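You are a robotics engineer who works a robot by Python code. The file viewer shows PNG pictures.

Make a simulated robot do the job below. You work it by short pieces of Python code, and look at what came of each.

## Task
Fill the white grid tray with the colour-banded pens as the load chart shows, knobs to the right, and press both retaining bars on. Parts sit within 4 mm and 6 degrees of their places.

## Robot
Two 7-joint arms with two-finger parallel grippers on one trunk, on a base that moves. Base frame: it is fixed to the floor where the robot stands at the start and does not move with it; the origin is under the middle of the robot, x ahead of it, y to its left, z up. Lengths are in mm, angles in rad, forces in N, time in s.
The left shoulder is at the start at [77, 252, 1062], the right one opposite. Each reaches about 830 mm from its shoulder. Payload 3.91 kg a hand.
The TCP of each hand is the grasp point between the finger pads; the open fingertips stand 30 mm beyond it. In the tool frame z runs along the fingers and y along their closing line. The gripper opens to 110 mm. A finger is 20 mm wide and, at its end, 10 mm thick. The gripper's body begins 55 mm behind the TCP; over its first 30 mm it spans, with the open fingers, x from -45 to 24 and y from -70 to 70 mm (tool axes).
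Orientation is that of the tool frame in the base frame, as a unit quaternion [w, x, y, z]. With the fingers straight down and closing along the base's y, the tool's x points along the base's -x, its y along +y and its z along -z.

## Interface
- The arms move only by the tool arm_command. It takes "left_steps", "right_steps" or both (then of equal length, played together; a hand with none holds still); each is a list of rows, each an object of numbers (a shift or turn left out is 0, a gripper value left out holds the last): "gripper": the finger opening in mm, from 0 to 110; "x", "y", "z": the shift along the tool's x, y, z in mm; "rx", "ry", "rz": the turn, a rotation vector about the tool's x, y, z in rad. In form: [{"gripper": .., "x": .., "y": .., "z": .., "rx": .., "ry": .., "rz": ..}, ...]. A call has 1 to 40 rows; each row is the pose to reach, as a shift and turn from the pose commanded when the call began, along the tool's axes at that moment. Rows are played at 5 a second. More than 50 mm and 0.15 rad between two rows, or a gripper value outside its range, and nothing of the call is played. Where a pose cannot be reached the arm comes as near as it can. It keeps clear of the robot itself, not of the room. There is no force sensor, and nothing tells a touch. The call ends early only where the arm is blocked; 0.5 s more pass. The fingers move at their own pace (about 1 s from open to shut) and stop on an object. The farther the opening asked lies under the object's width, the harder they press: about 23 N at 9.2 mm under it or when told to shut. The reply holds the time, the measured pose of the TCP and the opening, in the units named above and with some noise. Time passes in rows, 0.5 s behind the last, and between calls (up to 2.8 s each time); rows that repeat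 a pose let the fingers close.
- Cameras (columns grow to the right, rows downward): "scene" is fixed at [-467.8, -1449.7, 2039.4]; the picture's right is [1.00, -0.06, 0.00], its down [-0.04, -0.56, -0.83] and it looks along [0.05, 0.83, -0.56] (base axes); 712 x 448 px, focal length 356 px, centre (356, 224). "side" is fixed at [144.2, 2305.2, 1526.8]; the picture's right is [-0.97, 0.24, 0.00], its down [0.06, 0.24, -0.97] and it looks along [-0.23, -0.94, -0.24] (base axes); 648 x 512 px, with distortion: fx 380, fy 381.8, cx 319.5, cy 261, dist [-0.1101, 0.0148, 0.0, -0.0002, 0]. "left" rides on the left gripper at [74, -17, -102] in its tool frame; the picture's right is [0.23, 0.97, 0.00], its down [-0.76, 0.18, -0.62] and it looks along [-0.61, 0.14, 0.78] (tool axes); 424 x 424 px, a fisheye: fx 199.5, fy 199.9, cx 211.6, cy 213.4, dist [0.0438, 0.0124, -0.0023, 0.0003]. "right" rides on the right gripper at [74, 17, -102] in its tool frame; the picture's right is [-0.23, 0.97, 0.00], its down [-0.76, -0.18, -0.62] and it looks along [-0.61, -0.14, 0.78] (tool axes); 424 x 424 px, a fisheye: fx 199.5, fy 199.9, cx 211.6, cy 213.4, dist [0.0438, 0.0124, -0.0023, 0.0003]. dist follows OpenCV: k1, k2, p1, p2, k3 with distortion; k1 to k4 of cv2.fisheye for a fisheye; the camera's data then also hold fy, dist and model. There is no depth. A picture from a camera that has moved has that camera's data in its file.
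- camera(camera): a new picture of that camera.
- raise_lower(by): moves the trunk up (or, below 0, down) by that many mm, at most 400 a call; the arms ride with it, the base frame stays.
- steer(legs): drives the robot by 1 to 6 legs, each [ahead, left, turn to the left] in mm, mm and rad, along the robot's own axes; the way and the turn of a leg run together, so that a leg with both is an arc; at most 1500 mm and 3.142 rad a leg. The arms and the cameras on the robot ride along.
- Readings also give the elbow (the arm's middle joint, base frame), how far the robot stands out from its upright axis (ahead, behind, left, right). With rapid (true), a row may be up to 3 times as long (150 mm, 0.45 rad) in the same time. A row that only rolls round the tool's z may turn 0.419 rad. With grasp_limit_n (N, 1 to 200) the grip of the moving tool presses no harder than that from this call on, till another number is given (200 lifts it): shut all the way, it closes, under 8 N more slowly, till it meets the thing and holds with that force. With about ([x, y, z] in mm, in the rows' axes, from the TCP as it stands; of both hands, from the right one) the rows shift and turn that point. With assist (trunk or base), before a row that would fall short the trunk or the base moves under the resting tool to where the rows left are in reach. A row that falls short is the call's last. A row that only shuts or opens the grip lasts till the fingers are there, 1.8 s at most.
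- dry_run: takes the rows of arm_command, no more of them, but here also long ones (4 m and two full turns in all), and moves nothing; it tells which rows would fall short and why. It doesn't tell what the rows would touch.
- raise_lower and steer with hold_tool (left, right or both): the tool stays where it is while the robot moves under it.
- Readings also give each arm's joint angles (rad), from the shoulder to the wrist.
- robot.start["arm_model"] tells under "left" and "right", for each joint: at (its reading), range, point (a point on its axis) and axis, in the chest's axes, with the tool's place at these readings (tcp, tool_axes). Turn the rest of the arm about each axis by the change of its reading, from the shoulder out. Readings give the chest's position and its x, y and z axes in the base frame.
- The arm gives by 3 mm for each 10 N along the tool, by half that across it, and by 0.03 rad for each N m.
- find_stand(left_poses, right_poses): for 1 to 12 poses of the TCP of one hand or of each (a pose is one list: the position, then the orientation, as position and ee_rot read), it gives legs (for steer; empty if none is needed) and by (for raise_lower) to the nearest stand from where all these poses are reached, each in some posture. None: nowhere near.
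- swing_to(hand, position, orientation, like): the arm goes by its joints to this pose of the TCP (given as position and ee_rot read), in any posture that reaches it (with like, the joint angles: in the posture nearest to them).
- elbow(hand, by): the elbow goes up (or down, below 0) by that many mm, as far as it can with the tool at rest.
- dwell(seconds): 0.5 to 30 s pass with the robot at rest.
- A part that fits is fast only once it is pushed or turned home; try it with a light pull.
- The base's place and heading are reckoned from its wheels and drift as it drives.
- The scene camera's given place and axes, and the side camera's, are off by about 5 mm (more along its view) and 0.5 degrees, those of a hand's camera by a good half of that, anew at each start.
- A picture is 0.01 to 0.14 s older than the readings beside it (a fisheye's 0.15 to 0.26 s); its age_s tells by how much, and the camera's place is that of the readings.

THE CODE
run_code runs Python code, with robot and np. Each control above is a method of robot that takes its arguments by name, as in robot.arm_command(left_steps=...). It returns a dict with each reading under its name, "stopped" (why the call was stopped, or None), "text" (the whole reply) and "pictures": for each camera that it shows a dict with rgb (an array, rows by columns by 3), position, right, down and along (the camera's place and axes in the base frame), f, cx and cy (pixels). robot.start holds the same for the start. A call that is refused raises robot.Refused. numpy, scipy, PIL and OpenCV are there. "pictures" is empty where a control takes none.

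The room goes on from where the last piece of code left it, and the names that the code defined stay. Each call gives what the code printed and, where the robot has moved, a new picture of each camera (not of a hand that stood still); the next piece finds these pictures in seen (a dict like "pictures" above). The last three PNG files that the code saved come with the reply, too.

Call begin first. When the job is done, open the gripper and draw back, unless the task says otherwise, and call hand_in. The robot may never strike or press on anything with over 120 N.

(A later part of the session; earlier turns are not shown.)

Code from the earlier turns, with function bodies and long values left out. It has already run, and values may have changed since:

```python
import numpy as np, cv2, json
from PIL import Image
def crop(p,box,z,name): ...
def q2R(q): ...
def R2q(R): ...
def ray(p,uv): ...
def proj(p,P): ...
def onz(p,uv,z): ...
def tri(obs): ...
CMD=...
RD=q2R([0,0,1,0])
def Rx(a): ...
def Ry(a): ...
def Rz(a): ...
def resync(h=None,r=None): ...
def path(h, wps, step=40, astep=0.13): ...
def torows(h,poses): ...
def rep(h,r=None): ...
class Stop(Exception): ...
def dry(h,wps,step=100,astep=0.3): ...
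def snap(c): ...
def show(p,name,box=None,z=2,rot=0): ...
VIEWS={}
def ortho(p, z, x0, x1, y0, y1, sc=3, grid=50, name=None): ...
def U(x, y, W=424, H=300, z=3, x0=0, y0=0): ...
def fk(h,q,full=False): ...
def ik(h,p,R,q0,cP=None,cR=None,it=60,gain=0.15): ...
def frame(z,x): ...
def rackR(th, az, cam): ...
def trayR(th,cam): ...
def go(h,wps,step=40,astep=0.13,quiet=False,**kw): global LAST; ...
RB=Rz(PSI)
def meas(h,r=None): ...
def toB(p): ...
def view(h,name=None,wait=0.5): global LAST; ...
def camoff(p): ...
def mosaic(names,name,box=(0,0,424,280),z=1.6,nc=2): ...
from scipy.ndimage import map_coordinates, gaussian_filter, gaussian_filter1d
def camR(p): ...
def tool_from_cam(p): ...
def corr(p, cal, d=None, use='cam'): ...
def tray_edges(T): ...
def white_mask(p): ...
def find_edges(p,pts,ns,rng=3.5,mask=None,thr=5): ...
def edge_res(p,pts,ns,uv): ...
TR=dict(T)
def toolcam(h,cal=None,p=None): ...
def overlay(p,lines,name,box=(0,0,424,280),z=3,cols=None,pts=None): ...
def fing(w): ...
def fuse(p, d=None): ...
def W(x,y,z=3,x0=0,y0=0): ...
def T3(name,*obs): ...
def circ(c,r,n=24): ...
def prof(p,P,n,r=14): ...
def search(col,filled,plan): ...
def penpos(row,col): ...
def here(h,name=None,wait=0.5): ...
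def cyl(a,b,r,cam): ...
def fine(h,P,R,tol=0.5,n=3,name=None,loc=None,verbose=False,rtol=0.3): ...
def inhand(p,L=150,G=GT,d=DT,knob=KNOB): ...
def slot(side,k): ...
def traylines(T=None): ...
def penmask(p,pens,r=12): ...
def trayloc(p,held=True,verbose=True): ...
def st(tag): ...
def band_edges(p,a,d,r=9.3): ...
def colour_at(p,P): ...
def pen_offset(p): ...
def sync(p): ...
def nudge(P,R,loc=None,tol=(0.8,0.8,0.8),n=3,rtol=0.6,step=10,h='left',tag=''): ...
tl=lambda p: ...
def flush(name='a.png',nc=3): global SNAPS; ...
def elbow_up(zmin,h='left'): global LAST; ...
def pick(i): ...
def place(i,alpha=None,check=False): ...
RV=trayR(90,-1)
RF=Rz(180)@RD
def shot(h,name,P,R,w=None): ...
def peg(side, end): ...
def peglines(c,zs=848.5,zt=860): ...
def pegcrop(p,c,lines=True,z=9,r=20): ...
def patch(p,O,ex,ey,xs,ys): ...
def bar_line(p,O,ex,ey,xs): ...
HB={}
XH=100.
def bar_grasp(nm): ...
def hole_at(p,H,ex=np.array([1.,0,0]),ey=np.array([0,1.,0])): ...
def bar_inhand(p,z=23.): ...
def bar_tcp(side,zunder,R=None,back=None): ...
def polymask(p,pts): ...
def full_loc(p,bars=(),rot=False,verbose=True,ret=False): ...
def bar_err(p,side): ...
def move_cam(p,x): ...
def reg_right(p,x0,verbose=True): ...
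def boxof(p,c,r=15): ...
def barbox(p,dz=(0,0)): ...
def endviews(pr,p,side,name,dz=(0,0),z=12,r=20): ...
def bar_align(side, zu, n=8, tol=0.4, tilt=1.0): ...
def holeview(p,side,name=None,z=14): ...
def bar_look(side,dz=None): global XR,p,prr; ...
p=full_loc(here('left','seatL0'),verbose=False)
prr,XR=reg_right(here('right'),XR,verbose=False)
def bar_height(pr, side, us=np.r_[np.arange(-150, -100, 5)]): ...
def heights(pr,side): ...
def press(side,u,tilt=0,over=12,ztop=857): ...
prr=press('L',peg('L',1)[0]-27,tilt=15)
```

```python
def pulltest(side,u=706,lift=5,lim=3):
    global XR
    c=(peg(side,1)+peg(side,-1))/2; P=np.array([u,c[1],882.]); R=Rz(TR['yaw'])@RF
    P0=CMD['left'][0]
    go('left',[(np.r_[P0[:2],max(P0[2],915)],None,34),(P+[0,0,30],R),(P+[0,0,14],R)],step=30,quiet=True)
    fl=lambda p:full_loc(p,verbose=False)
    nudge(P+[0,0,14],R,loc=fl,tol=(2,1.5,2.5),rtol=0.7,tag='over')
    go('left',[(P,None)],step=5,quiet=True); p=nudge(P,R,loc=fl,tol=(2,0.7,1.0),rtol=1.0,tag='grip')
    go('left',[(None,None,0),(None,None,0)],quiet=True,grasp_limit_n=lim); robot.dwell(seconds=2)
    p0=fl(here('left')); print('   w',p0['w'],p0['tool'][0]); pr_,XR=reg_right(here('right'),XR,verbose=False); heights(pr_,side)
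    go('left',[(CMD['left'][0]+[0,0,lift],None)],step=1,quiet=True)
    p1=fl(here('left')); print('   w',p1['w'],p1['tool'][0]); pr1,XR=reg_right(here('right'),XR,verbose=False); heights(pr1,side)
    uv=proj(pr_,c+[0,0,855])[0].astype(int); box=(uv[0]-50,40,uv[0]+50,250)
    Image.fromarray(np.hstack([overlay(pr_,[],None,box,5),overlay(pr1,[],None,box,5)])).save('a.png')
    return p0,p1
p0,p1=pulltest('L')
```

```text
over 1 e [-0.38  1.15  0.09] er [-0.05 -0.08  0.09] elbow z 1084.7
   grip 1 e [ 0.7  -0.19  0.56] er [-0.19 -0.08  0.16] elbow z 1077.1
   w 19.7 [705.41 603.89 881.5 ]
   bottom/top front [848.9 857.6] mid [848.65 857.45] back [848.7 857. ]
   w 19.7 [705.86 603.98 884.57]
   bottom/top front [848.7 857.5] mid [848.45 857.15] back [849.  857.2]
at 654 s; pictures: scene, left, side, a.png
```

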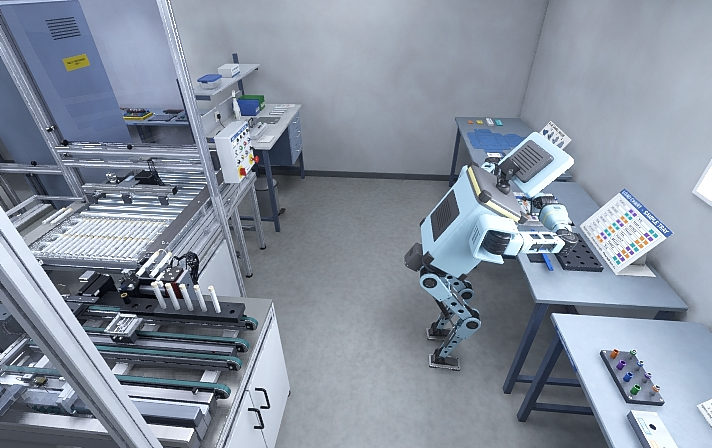

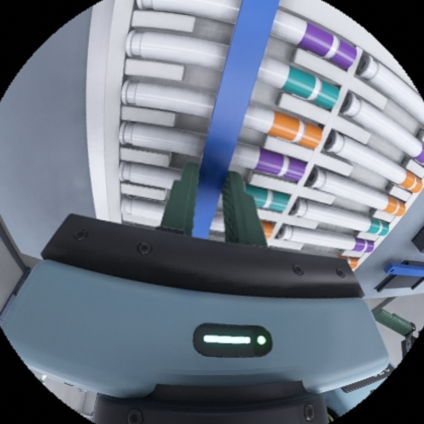

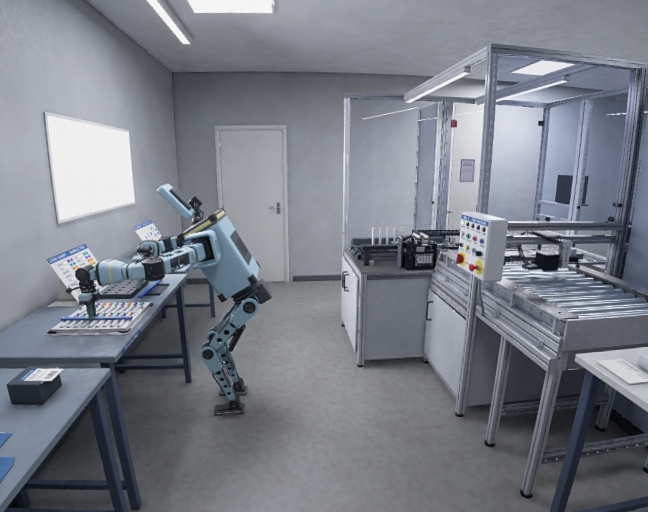

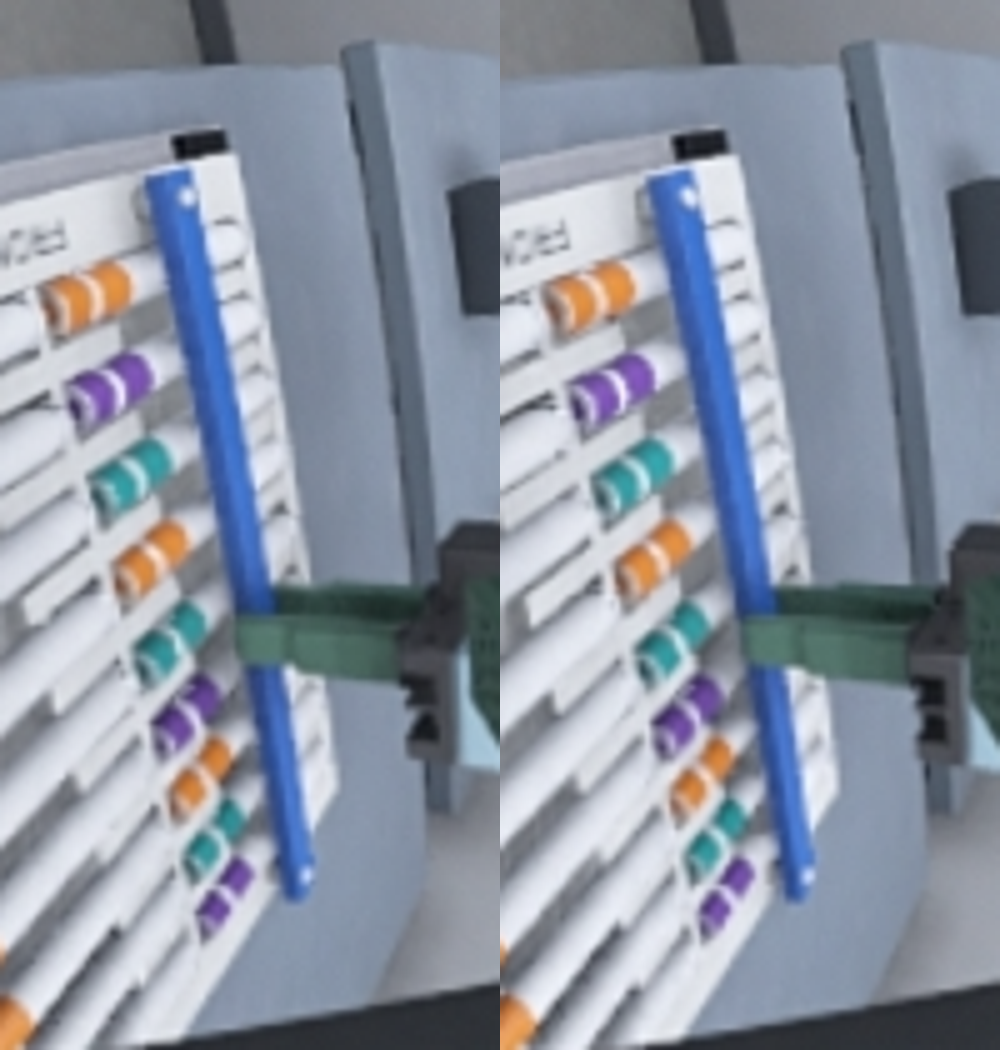

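```python
go('left',[(None,None,34)],quiet=True,grasp_limit_n=200)
p=here('left'); sync(p)
go('left',[(CMD['left'][0]+[0,0,70],None)],step=15,quiet=True)
pr=here('right'); sync(pr)
go('right',[([590,130,1070],frame([0.2,0.8,-0.5],[-1,0,0])),([590,-150,1140],frame([0.25,0.4,-0.85],[-1,0,0])),([540,-310,1120],Ry(-10)@RD)])
Pb,Rb=bar_grasp('far'); print(Pb)
go('left',[([680,300,960],Rz(35)@RV,36),(Pb+[0,0,70],Rb),(Pb+[0,0,22],Rb)],quiet=True)
p=nudge(Pb+[0,0,22],Rb,tol=(1.5,1.5,1.5),rtol=0.35)
print(hole_at(p,HB['far'][1]),HB['far'][1]); print(bar_line(p,np.r_[Pb[:2],842],Rb[:,0],Rb[:,1],np.arange(-70,92,3)))
overlay(p,[circ(HB['far'][1],4.65)],'a.png',(100,0,360,260),3);
```

```text
right pos [ 541.44 -310.93 1117.1 ] err [ 1.44 -0.93 -2.9 ] rerr [ 0.09 -0.01 -0.17] w 109.9 q [ 2.44  1.26 -1.21  2.2  -1.2   1.95 -2.13] elb [275.4, -584.4, 1152.3] stop None
[599.4   22.21 865.  ]
    1 e [ 1.23 -1.49  0.04] er [0.18 0.15 0.3 ] elbow z 1060.8
(array([594.67, -78.01, 842.  ]), 4.62, 0.05) [594.95 -77.69 842.  ]
(np.float64(0.331884419210049), np.float64(-0.05284679517645255), array([20.69,  0.  ]), 54, np.float64(0.05538709524070527))
at 667 s; pictures: scene, right, left, side, a.png
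```

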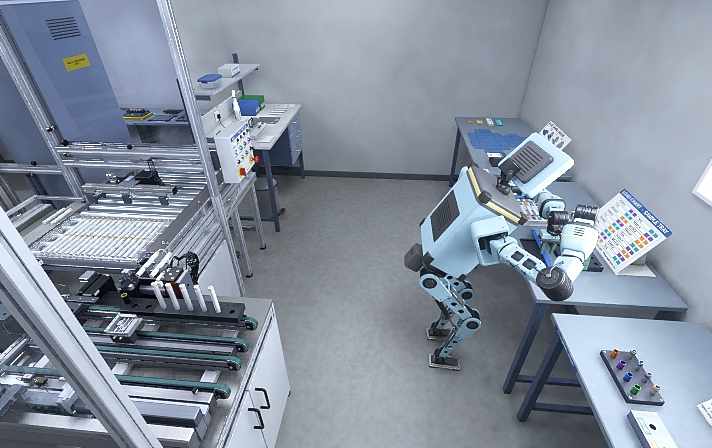

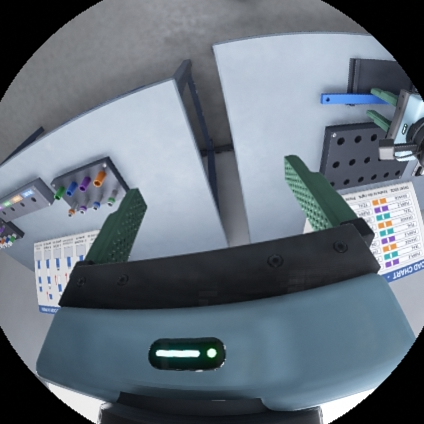

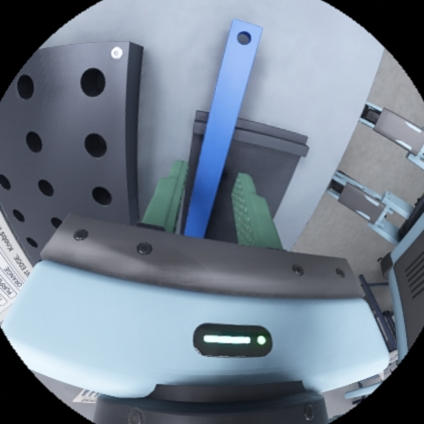

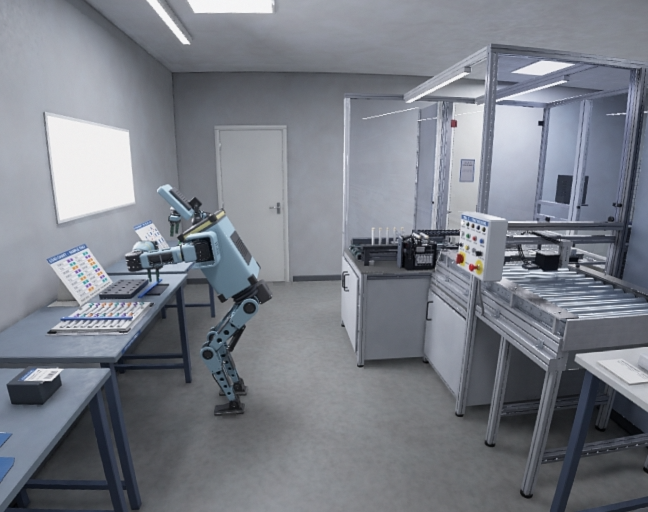

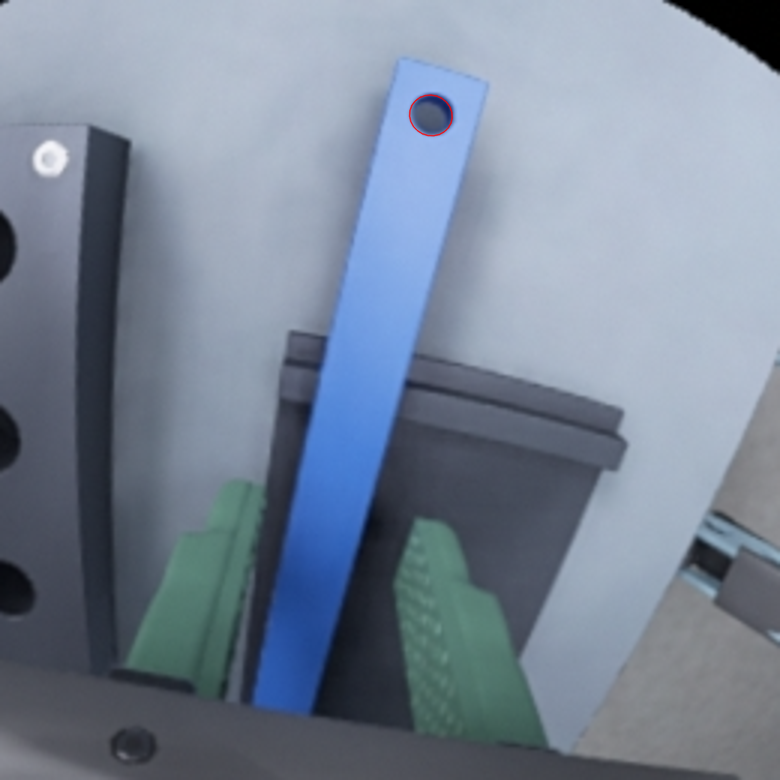

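```python
go('left',[(Pb,None)],step=8,quiet=True)
p=nudge(Pb,Rb,tol=(1,1.5,0.7),rtol=0.6); print(p['tool'][0]); bar_inhand(p)
go('left',[(None,None,0)],quiet=True,grasp_limit_n=200); p=here('left'); sync(p); bar_inhand(p)
if not 18.5<p['w']<20.5: raise Stop('width')
go('left',[(CMD['left'][0]+[0,0,12],None)],step=4,quiet=True); p=here('left',wait=2); sync(p); HT,LN=bar_inhand(p)
if abs(HT[0]-XH)>3 or abs(LN[2][1])>0.015: raise Stop('bar shifted')
LN=(LN[0],LN[1]*0.5); HT=HT+[0,0.2,0]
RFb=Rz(TR['yaw'])@RF@Rz(-LN[1])
Pt=bar_tcp('R',885)
w=[(CMD['left'][0]+[0,0,65],None),([690,290,950],Rz(35)@RV),(Pt+[0,-10,35],RFb),(Pt,RFb)]
go('left',w,step=25,astep=0.08); p=here('left'); sync(p); bar_inhand(p)
pr=here('right'); sync(pr)
Rw=frame([0.0,0.85,-0.52],[-1,0,0])
wr=[([590,-150,1140],frame([0.25,0.4,-0.85],[-1,0,0])),([590,100,1050],frame([0.2,0.8,-0.5],[-1,0,0])),([585,240,955],Rw)]
r=dry('right',wr)
if 'every row' in r['text']:
    go('right',wr,step=30); pr=here('right'); sync(pr)
    prr,XR=reg_right(pr,XR); prr,XR=reg_right(pr,XR)
    p=full_loc(here('left'),rot=True); sync(p); print(bar_err(p,'R'))
    overlay(prr,traylines()+barbox(p)+peglines(peg('R',1))+peglines(peg('R',-1)),'a.png',(80,40,320,260),5)
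```

```text
0 e [-0.21 -0.31 -0.32] er [0.23 0.22 0.22] elbow z 1050.7
[599.61  22.52 865.32]
   hole (array([100.6 ,  -0.43,  23.  ]), 4.61, 0.05) line y0 0.15 yaw -0.37 width 20.72 slope 0.0007 n 46 res 0.05 w 36.0
   hole (array([100.58,  -0.29,  23.  ]), 4.64, 0.04) line y0 -0.11 yaw -0.13 width 20.75 slope 0.0001 n 36 res 0.10 w 19.1
   hole (array([100.44,  -0.32,  23.  ]), 4.75, 0.06) line y0 -0.06 yaw -0.18 width 20.69 slope 0.0015 n 35 res 0.03 w 19.1
left pos [748.33 442.39 917.1 ] err [-1.99  0.67  1.1 ] rerr [ 0.01 -0.11 -0.08] w 19.1 q [ 1.96  0.97 -1.36  1.39 -1.66  1.66  0.4 ] elb [532.8, 459.8, 1080.7] stop None
   hole (array([100.18,  -0.18,  23.  ]), 4.93, 0.15) line y0 0.02 yaw -0.13 width 19.96 slope 0.0015 n 35 res 0.04 w 19.1
every row is in reach
right pos [581.32 243.3  958.2 ] err [-3.68  3.3   3.2 ] rerr [-0.21 -0.12  0.07] w 109.9 q [ 1.87  0.09 -1.49  1.74 -1.86  0.65 -1.47] elb [531.5, -310.3, 1031.5] stop None
   right [ 3.1   1.34 -1.91  0.24 -0.1  -0.33] 45 0.1316540530534741
   right [ 3.17  1.13 -2.09  0.3  -0.08 -0.33] 45 0.12433013116323462
   loc [ 0.31 -1.98 -1.32  0.11] n u/v 67 39 res 0.18
(array([ -1.07,  -0.24, 884.89]), array([ -0.87,   0.3 , 885.57]))
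at 686 s; pictures: scene, right, left, side, a.png
```

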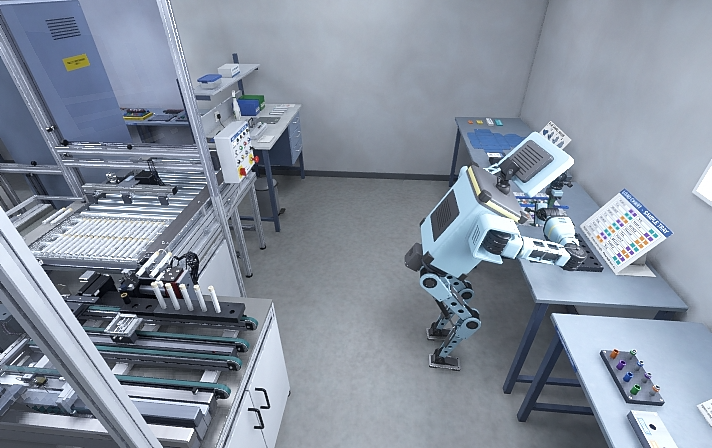

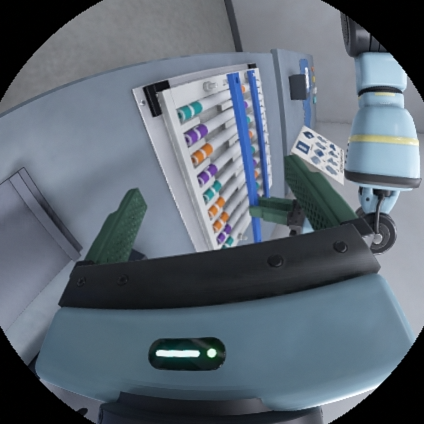

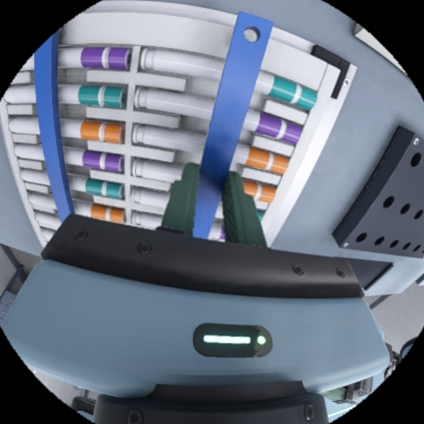

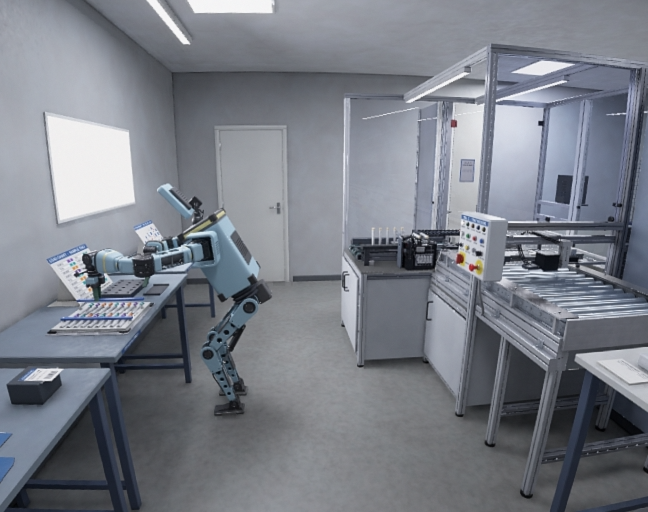

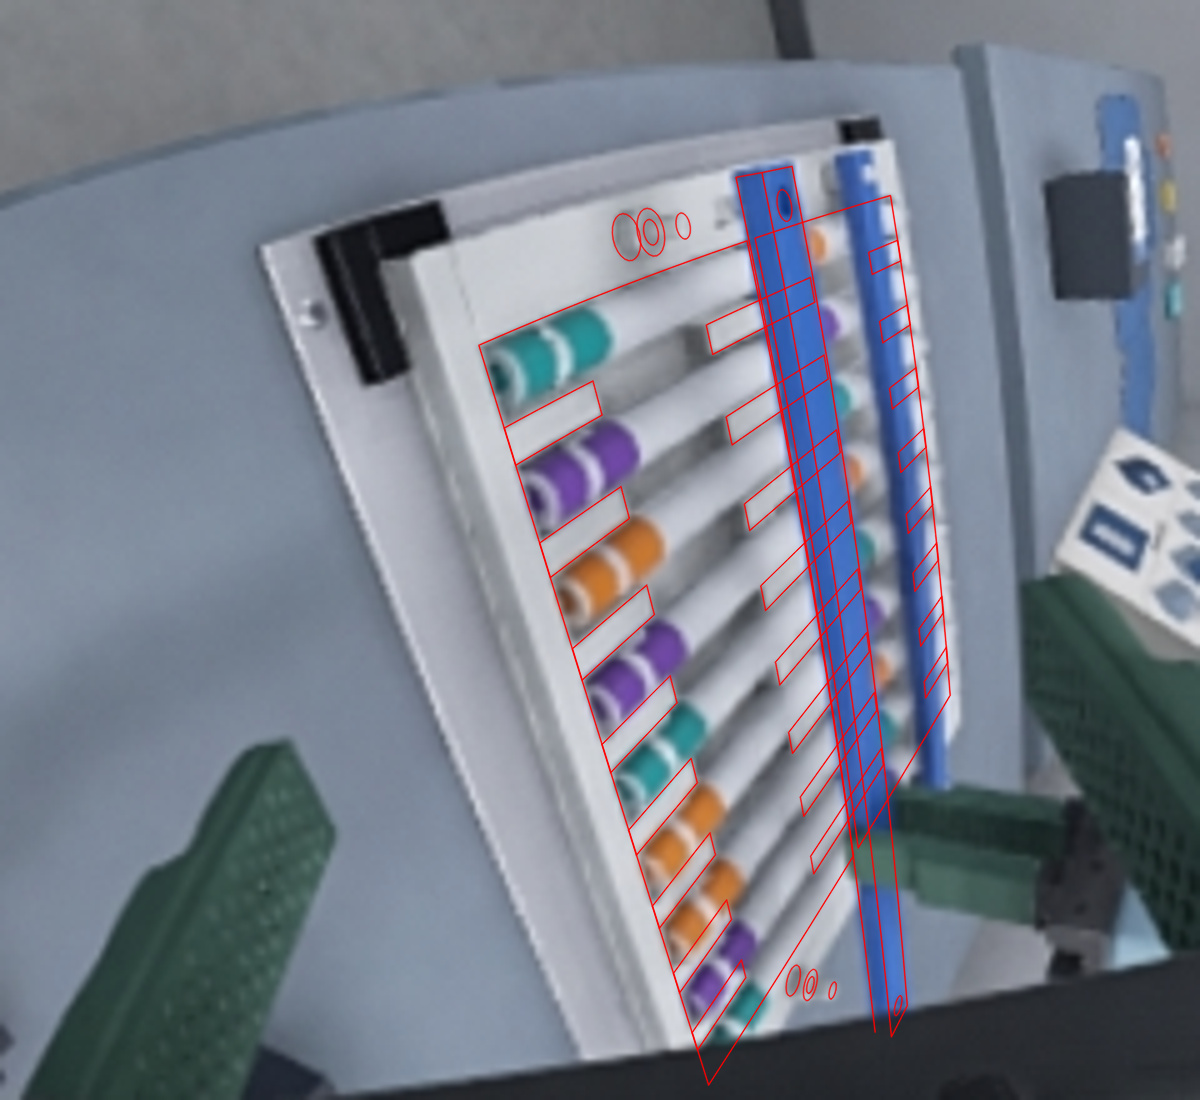

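```python
SAG=0.5
def bar_align(side,zu,n=10,tol=0.55,tilt=1.0):
    for i in range(n+1):
        p=full_loc(here('left'),rot=True,verbose=False); sync(p); ea,eb=bar_err(p,side)
        dzf=eb[2]-SAG-ea[2]
        print('  ',i,'back',ea,'front',eb,'front over back %.1f'%dzf)
        good=max(abs(ea[0]+eb[0])/2,abs(ea[1]),abs(eb[1]))<tol and abs(min(ea[2],eb[2]-SAG)-zu)<1.3 and abs(dzf-tilt)<2.5
        if good or i==n: return p
        P,R=p['tool']; yaw=np.degrees((eb[1]-ea[1])/323.8); pit=np.degrees((tilt-dzf)/323.8)
        rot=abs(eb[1]-ea[1])>0.7 or abs(dzf-tilt)>=2.5
        R2=Rz(yaw)@Ry(pit)@R if rot else R
        lo=0 if rot else min(0,dzf)
        c=peg(side,1)+[-(eb[0]-ea[0])/2,0 if rot else -(eb[1]-ea[1])/2,zu+8-lo]
        go('left',[(c-R2@HT,R2)],step=5,quiet=True)
p=bar_align('R',864)
bar_look('R')
```

```text
0 back [ -1.09  -0.24 884.95] front [ -0.89   0.3  885.62] front over back 0.2
   1 back [  0.22  -0.63 863.74] front [  0.42  -0.32 864.49] front over back 0.3
   2 back [ -0.79  -0.79 863.64] front [ -0.59  -0.21 863.97] front over back -0.2
   3 back [  0.5   -0.72 864.21] front [  0.71  -0.26 865.5 ] front over back 0.8
   4 back [  0.31   0.37 864.22] front [  0.51   0.77 864.6 ] front over back -0.1
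   5 back [ -0.39  -0.45 863.93] front [ -0.19  -0.24 864.85] front over back 0.4
   err [ -0.4   -0.45 863.76] [ -0.2    0.38 864.72]
   hole (array([100.48,   0.03,  23.  ]), 4.65, 0.15) line y0 0.06 yaw -0.10 width 19.95 slope 0.0021 n 35 res 0.03 w 19.1
at 693 s; pictures: scene, left, side, a.png, b.png
```

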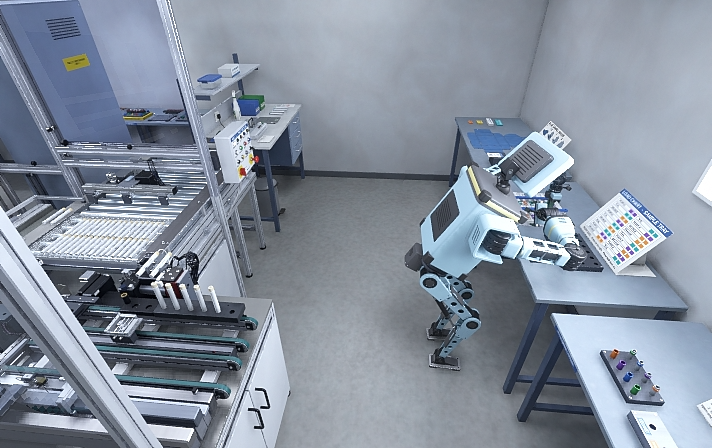

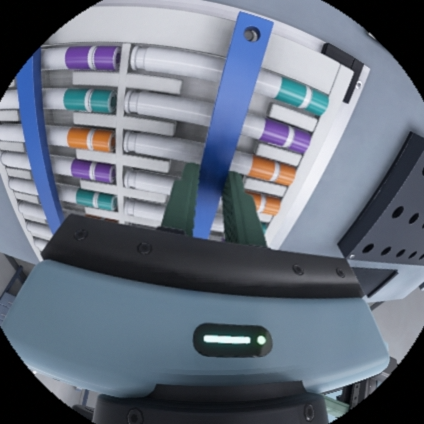

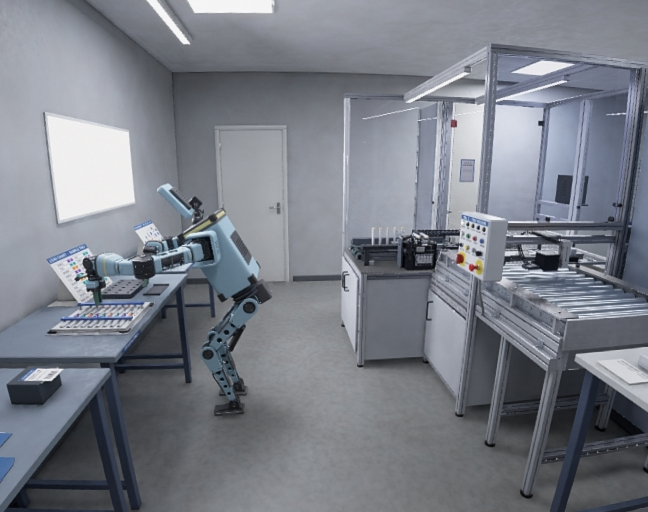

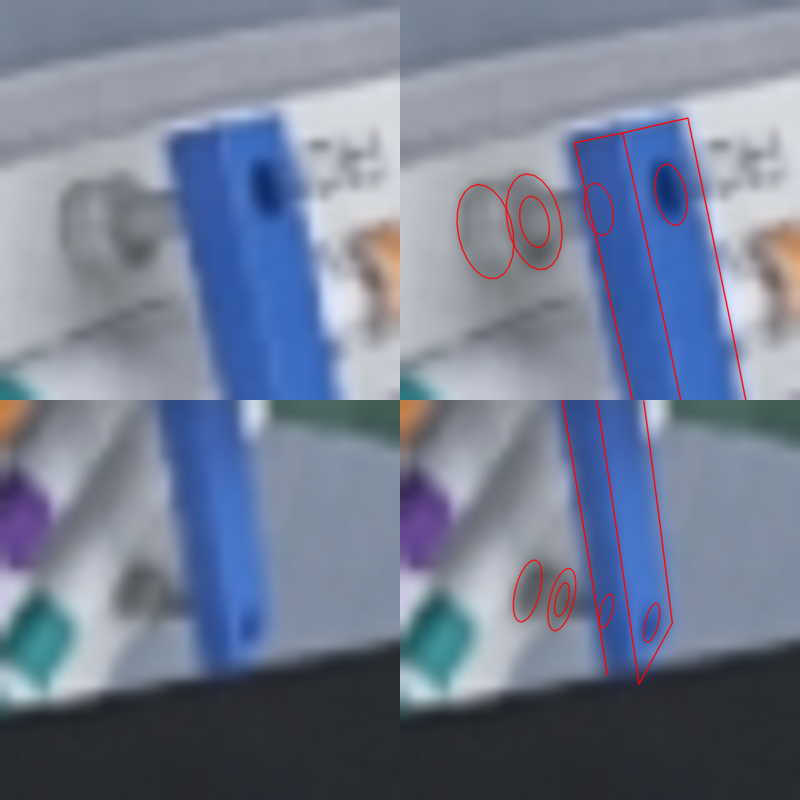

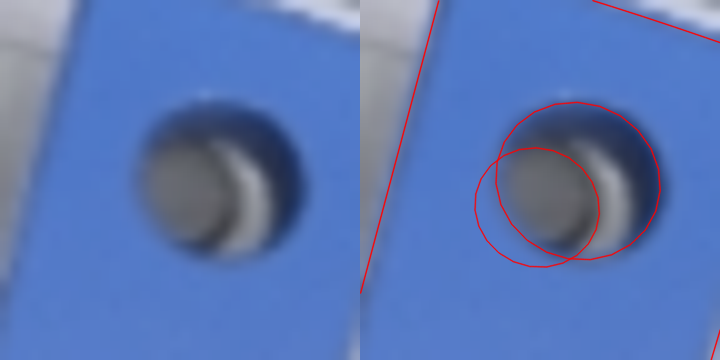

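```python
P=CMD['left'][0]
go('left',[(P+[0.8,0.3,-1],None),(P+[0.8,0.3,-7],None)],step=1.5,quiet=True)
bar_look('R')
```

```text
err [ -0.03   0.3  857.92] [  0.17   1.04 858.47]
   hole (array([100.46,   0.06,  23.  ]), 4.66, 0.06) line y0 0.04 yaw -0.07 width 19.97 slope 0.0020 n 35 res 0.03 w 19.1
at 695 s; pictures: scene, left, side, a.png, b.png
```

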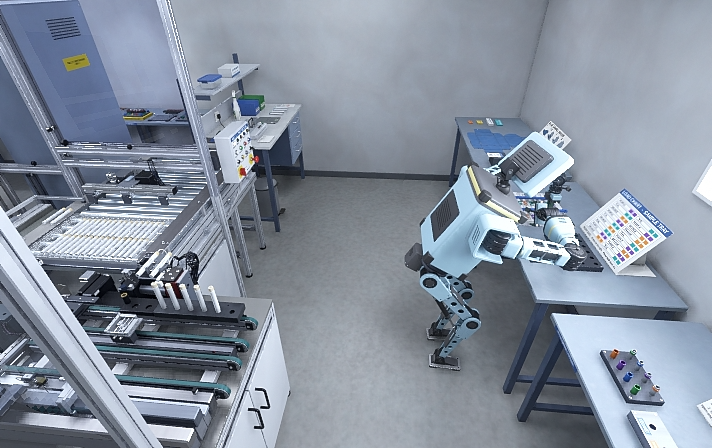

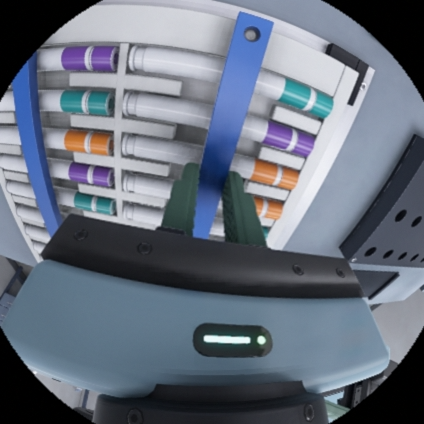

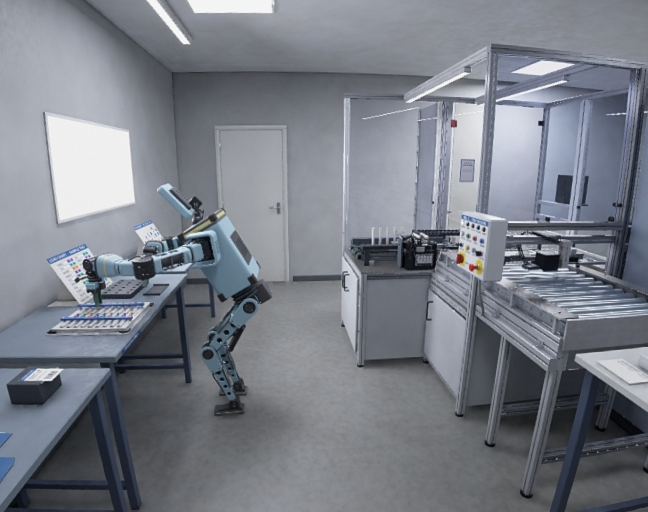

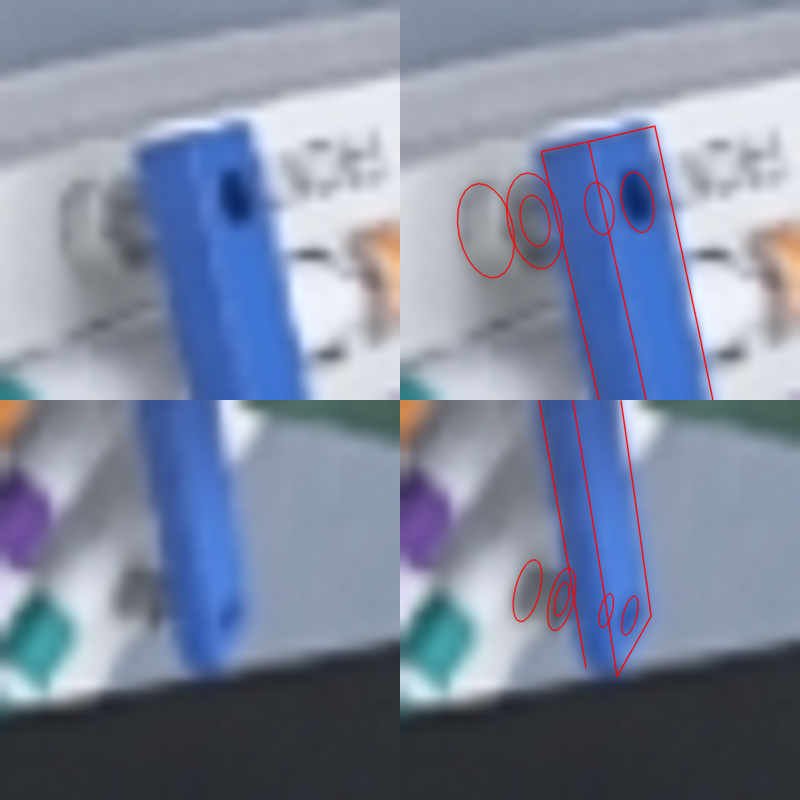

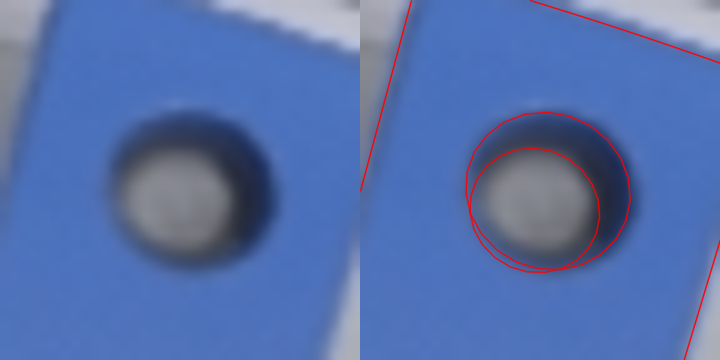

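```python
go('left',[(CMD['left'][0]+[0,-0.3,-5.5],None)],step=1.5,quiet=True)
bar_look('R')
```

```text
err [ -0.13  -0.45 851.92] [  0.08   0.62 852.11]
   hole (array([99.53,  6.29, 23.  ]), 4.13, 0.46) line y0 -0.01 yaw -0.00 width 20.13 slope 0.0001 n 36 res 0.15 w 19.1
at 697 s; pictures: scene, left, side, a.png, b.png
```

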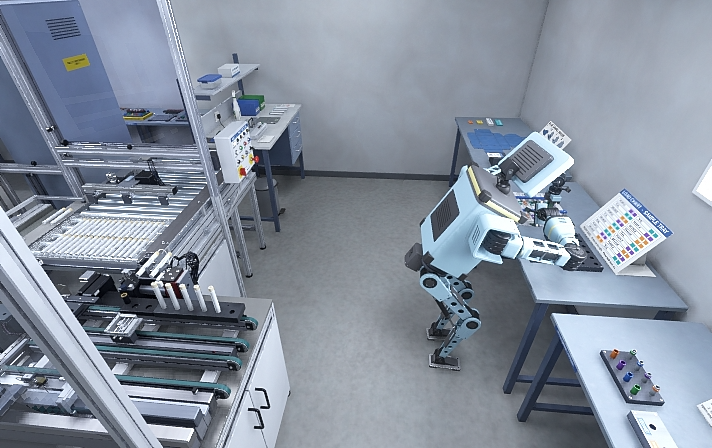

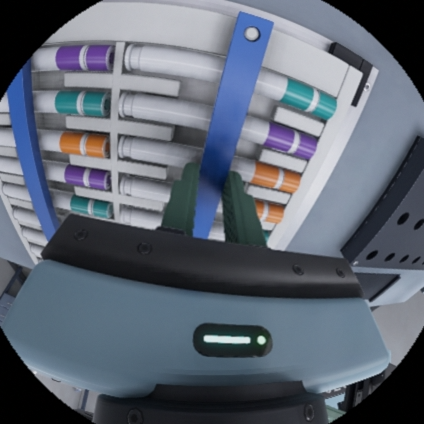

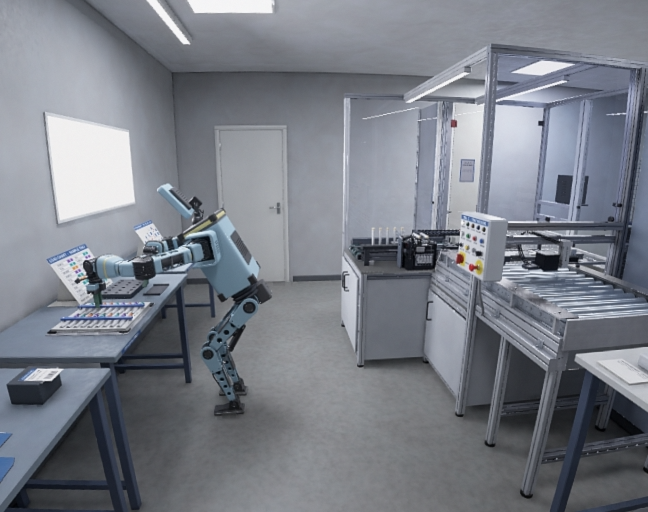

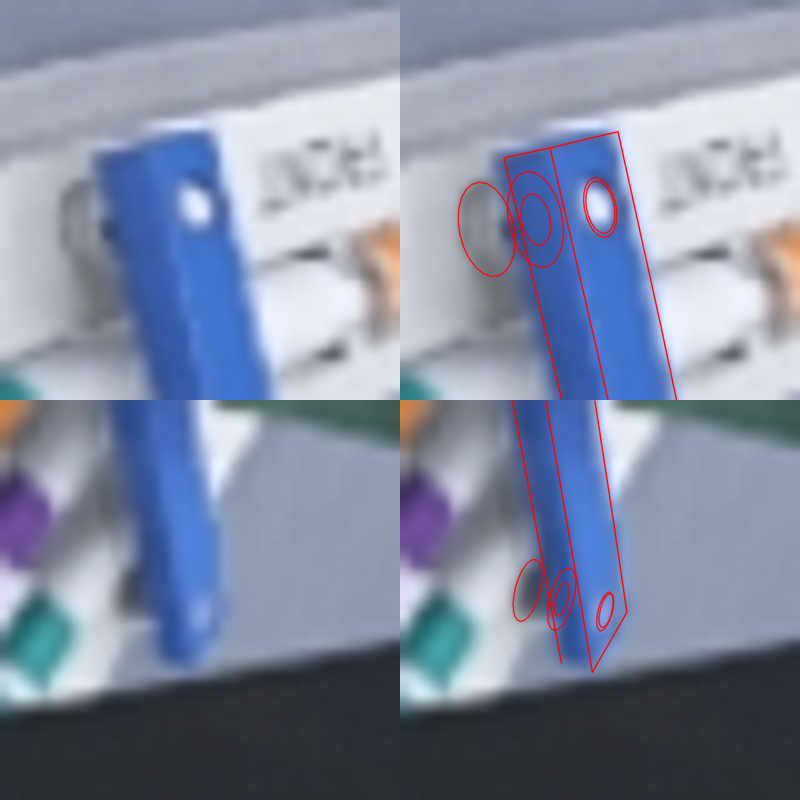

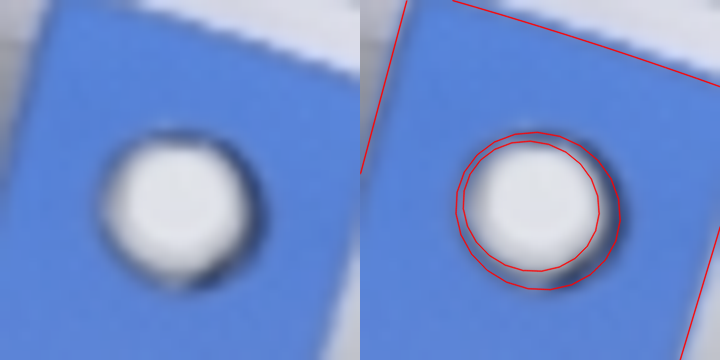

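```python
go('left',[(CMD['left'][0]+[0,0,-2],None)],step=1.5,quiet=True)
go('left',[(None,None,34)],quiet=True)
go('left',[(CMD['left'][0]+[0,0,35],None)],step=10,quiet=True)
p=full_loc(here('left'),verbose=False); sync(p)
prr,XR=reg_right(here('right'),XR,verbose=False); heights(prr,'R')
prr=press('R',peg('R',-1)[0]+19,ztop=858)
prr=press('R',peg('R',1)[0]-27,tilt=15,ztop=858)
p0,p1=pulltest('R')
```

```text
bottom/top front [848.6  857.15] mid [848.55 857.15] back [848.8  857.25]
   over 1 e [-1.39  0.17 -0.04] er [-0.17 -0.24 -0.14] elbow z 1099.9
   overshoot 0 tip z 857.6 xy [-0.28  0.98]
   overshoot 6.0 tip z 857.5 xy [-0.36  0.87]
   overshoot 12 tip z 857.5 xy [-0.36  0.87]
   bottom/top front [848.5  856.75] mid [848.45 857.  ] back [849.2 857. ]
   bottom/top front [848.7 857.2] mid [848.65 857.15] back [849.2  857.05]
   over 1 e [ 1.12 -1.27  0.77] er [0.18 0.01 0.11] elbow z 1072.8
   overshoot 0 tip z 858.0 xy [-1.1  -2.16]
   overshoot 6.0 tip z 856.2 xy [-1.56 -0.51]
   overshoot 12 tip z 856.1 xy [-1.76 -0.54]
   bottom/top front [848.8 857.3] mid [848.6 857.3] back [848.65 857.25]
   bottom/top front [848.8 857.2] mid [848.7  857.25] back [848.9  857.25]
   over 0 e [-0.06  1.39 -0.31] er [ 0.27 -0.07 -0.16] elbow z 1079.9
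   grip 0 e [-0.9  -0.63  0.15] er [ 0.29 -0.1  -0.13] elbow z 1067.7
   w 20.0 [706.9  442.41 881.92]
   bottom/top front [848.6 857.2] mid [848.65 857.35] back [848.9 857.3]
   w 19.9 [706.61 442.29 887.41]
   bottom/top front [848.6 857.2] mid [848.6  857.35] back [848.9 857.2]
at 735 s; pictures: scene, left, side, a.png
```

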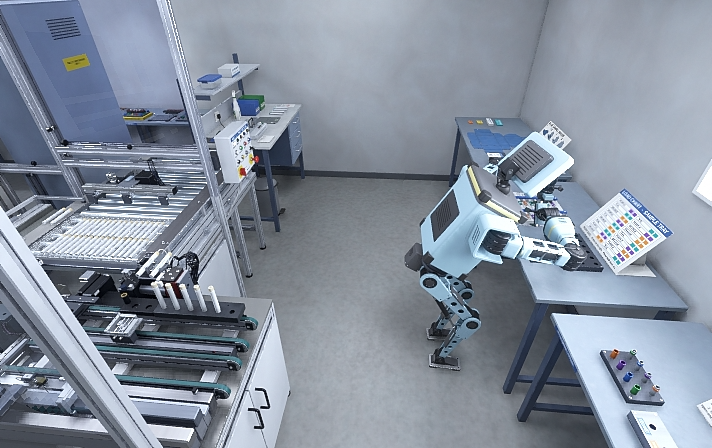

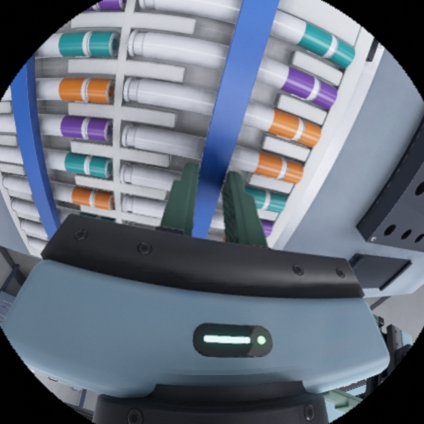

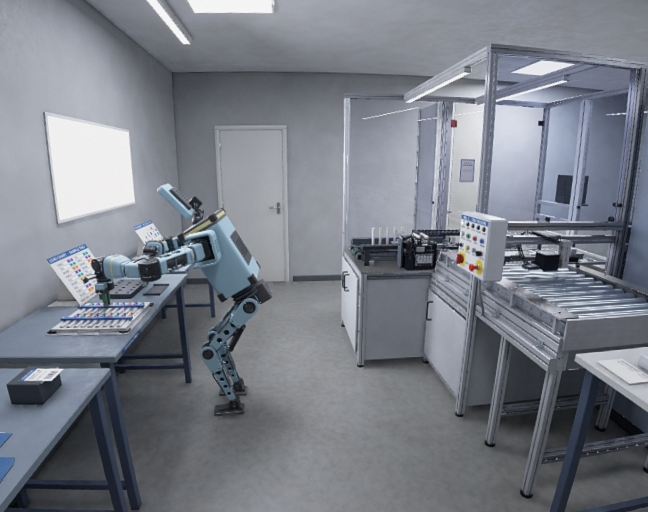

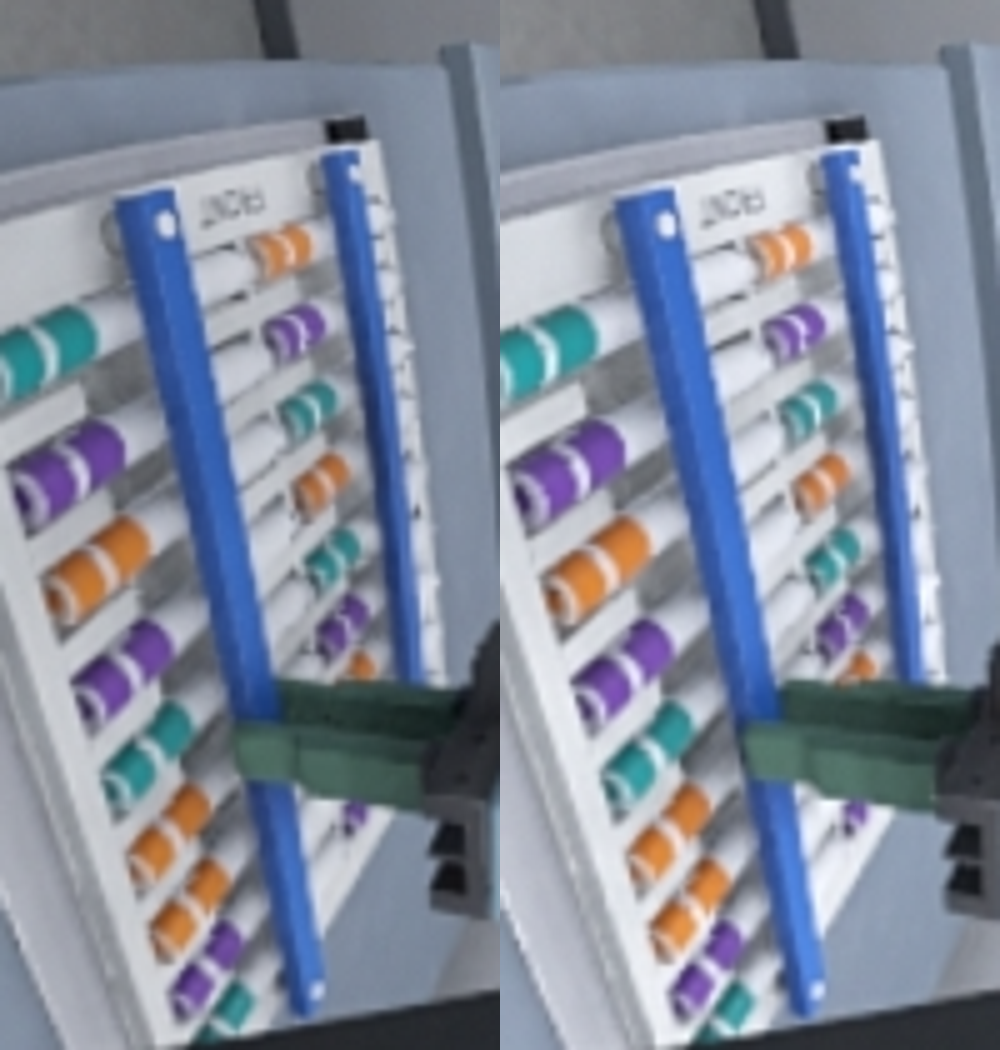

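```python
go('left',[(None,None,34)],quiet=True)
p=here('left'); sync(p)
p0,p1=pulltest('R',lift=3.5,lim=5)
go('left',[(None,None,34)],quiet=True,grasp_limit_n=200)
p=here('left'); sync(p)
go('left',[(CMD['left'][0]+[0,0,40],None)],step=12,quiet=True)
prr,XR=reg_right(here('right'),XR,verbose=False); heights(prr,'R'); heights(prr,'L')
```

```text
over 1 e [0.08 0.3  0.15] er [-0.16 -0.08 -0.1 ] elbow z 1078.8
   grip 3 e [-0.54 -0.61 -1.03] er [-0.18 -0.04 -0.14] elbow z 1073.1
   w 19.8 [706.61 442.17 883.07]
   bottom/top front [848.7  857.25] mid [848.65 857.2 ] back [848.95 857.  ]
   w 19.7 [705.97 442.45 886.37]
   bottom/top front [851.  859.6] mid [851.5 860.2] back [852.4 861.3]
   bottom/top front [848.65 857.1 ] mid [848.7  857.25] back [848.85 857.15]
   bottom/top front [847.35 856.2 ] mid [847.9 856.5] back [854.8 857.3]
at 753 s; pictures: scene, left, side, a.png
```

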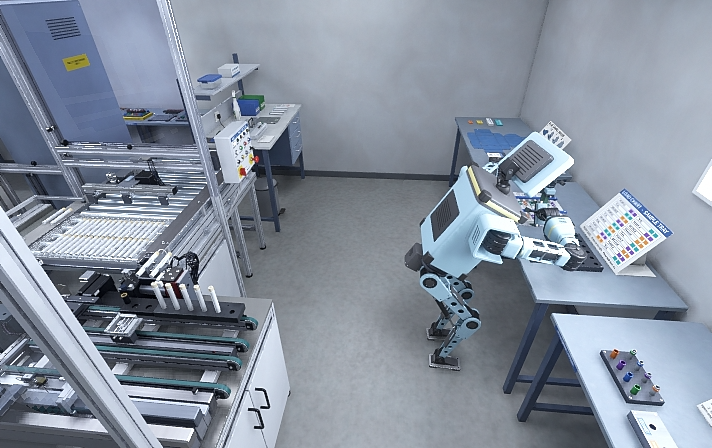

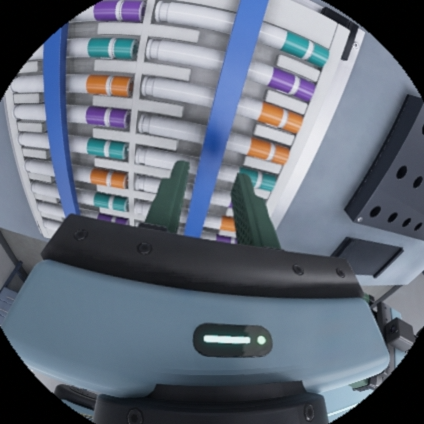

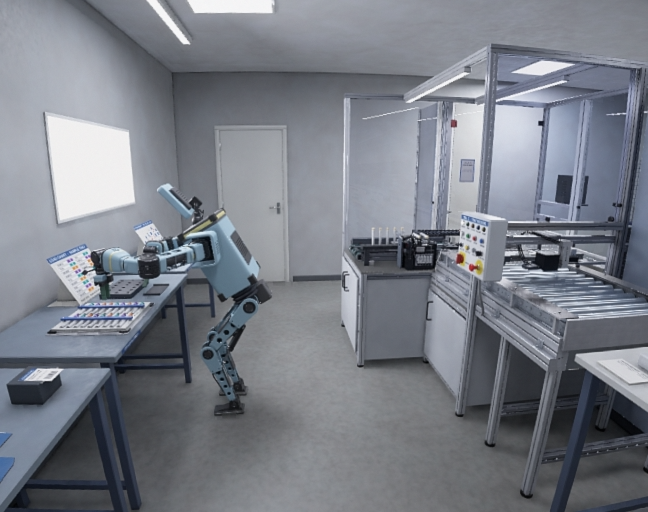

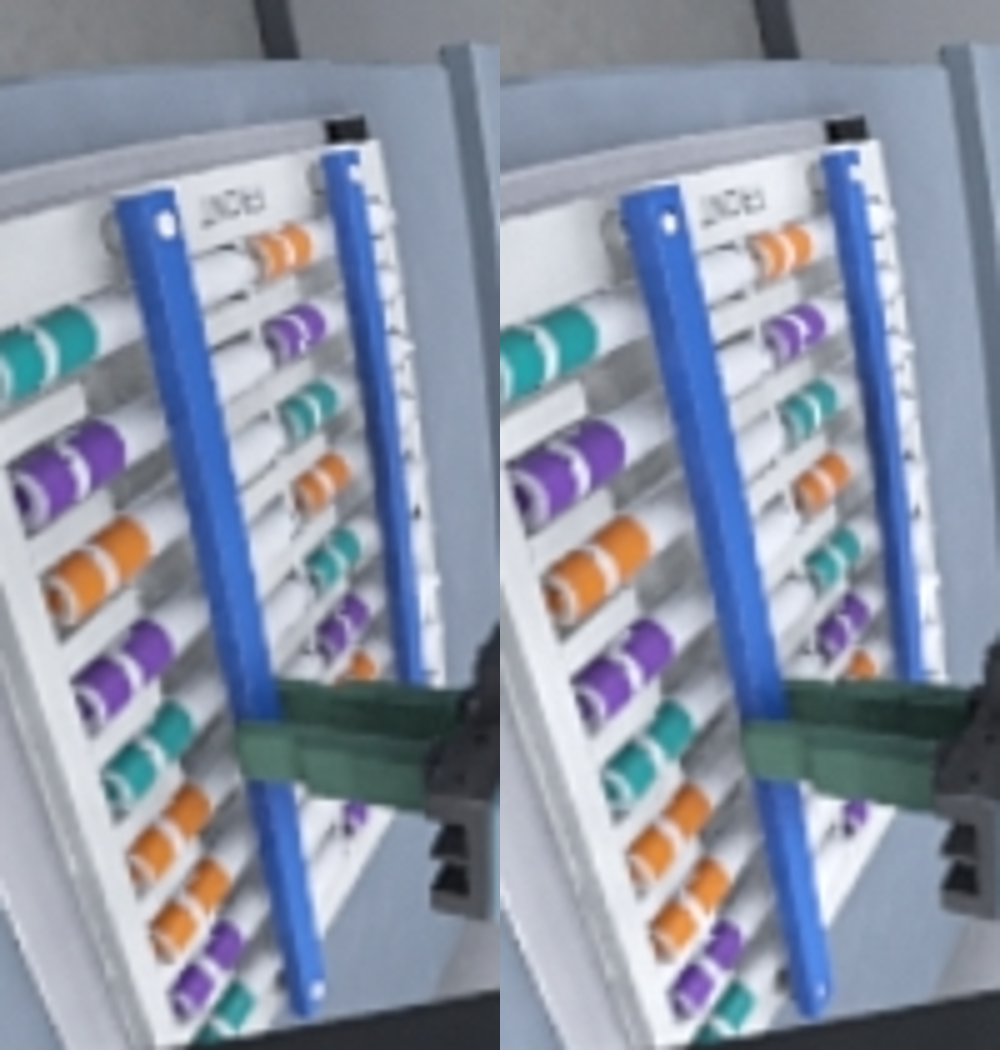

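```python
p=here('left'); sync(p)
p0,p1=pulltest('R',lift=3.5,lim=3)
go('left',[(CMD['left'][0]+[0,0,0],None)],step=1,quiet=True)
go('left',[(None,None,34)],quiet=True,grasp_limit_n=200)
p=here('left'); sync(p)
go('left',[(CMD['left'][0]+[0,0,40],None)],step=12,quiet=True)
prr,XR=reg_right(here('right'),XR,verbose=False); heights(prr,'R')
```

```text
over 1 e [-0.18 -0.34 -0.99] er [-0.11 -0.08 -0.03] elbow z 1079.4
   grip 1 e [-0.67  0.61 -0.22] er [-0.24  0.01 -0.01] elbow z 1074.2
   w 19.9 [707.02 441.93 882.22]
   bottom/top front [848.5 857.1] mid [848.5 857.2] back [849.05 857.1 ]
   w 20.0 [707.65 442.06 886.84]
   bottom/top front [848.45 857.2 ] mid [848.4 857.1] back [849.1 857.1]
   bottom/top front [848.6  857.25] mid [848.4  857.35] back [848.9  857.15]
at 769 s; pictures: scene, side, a.png
```

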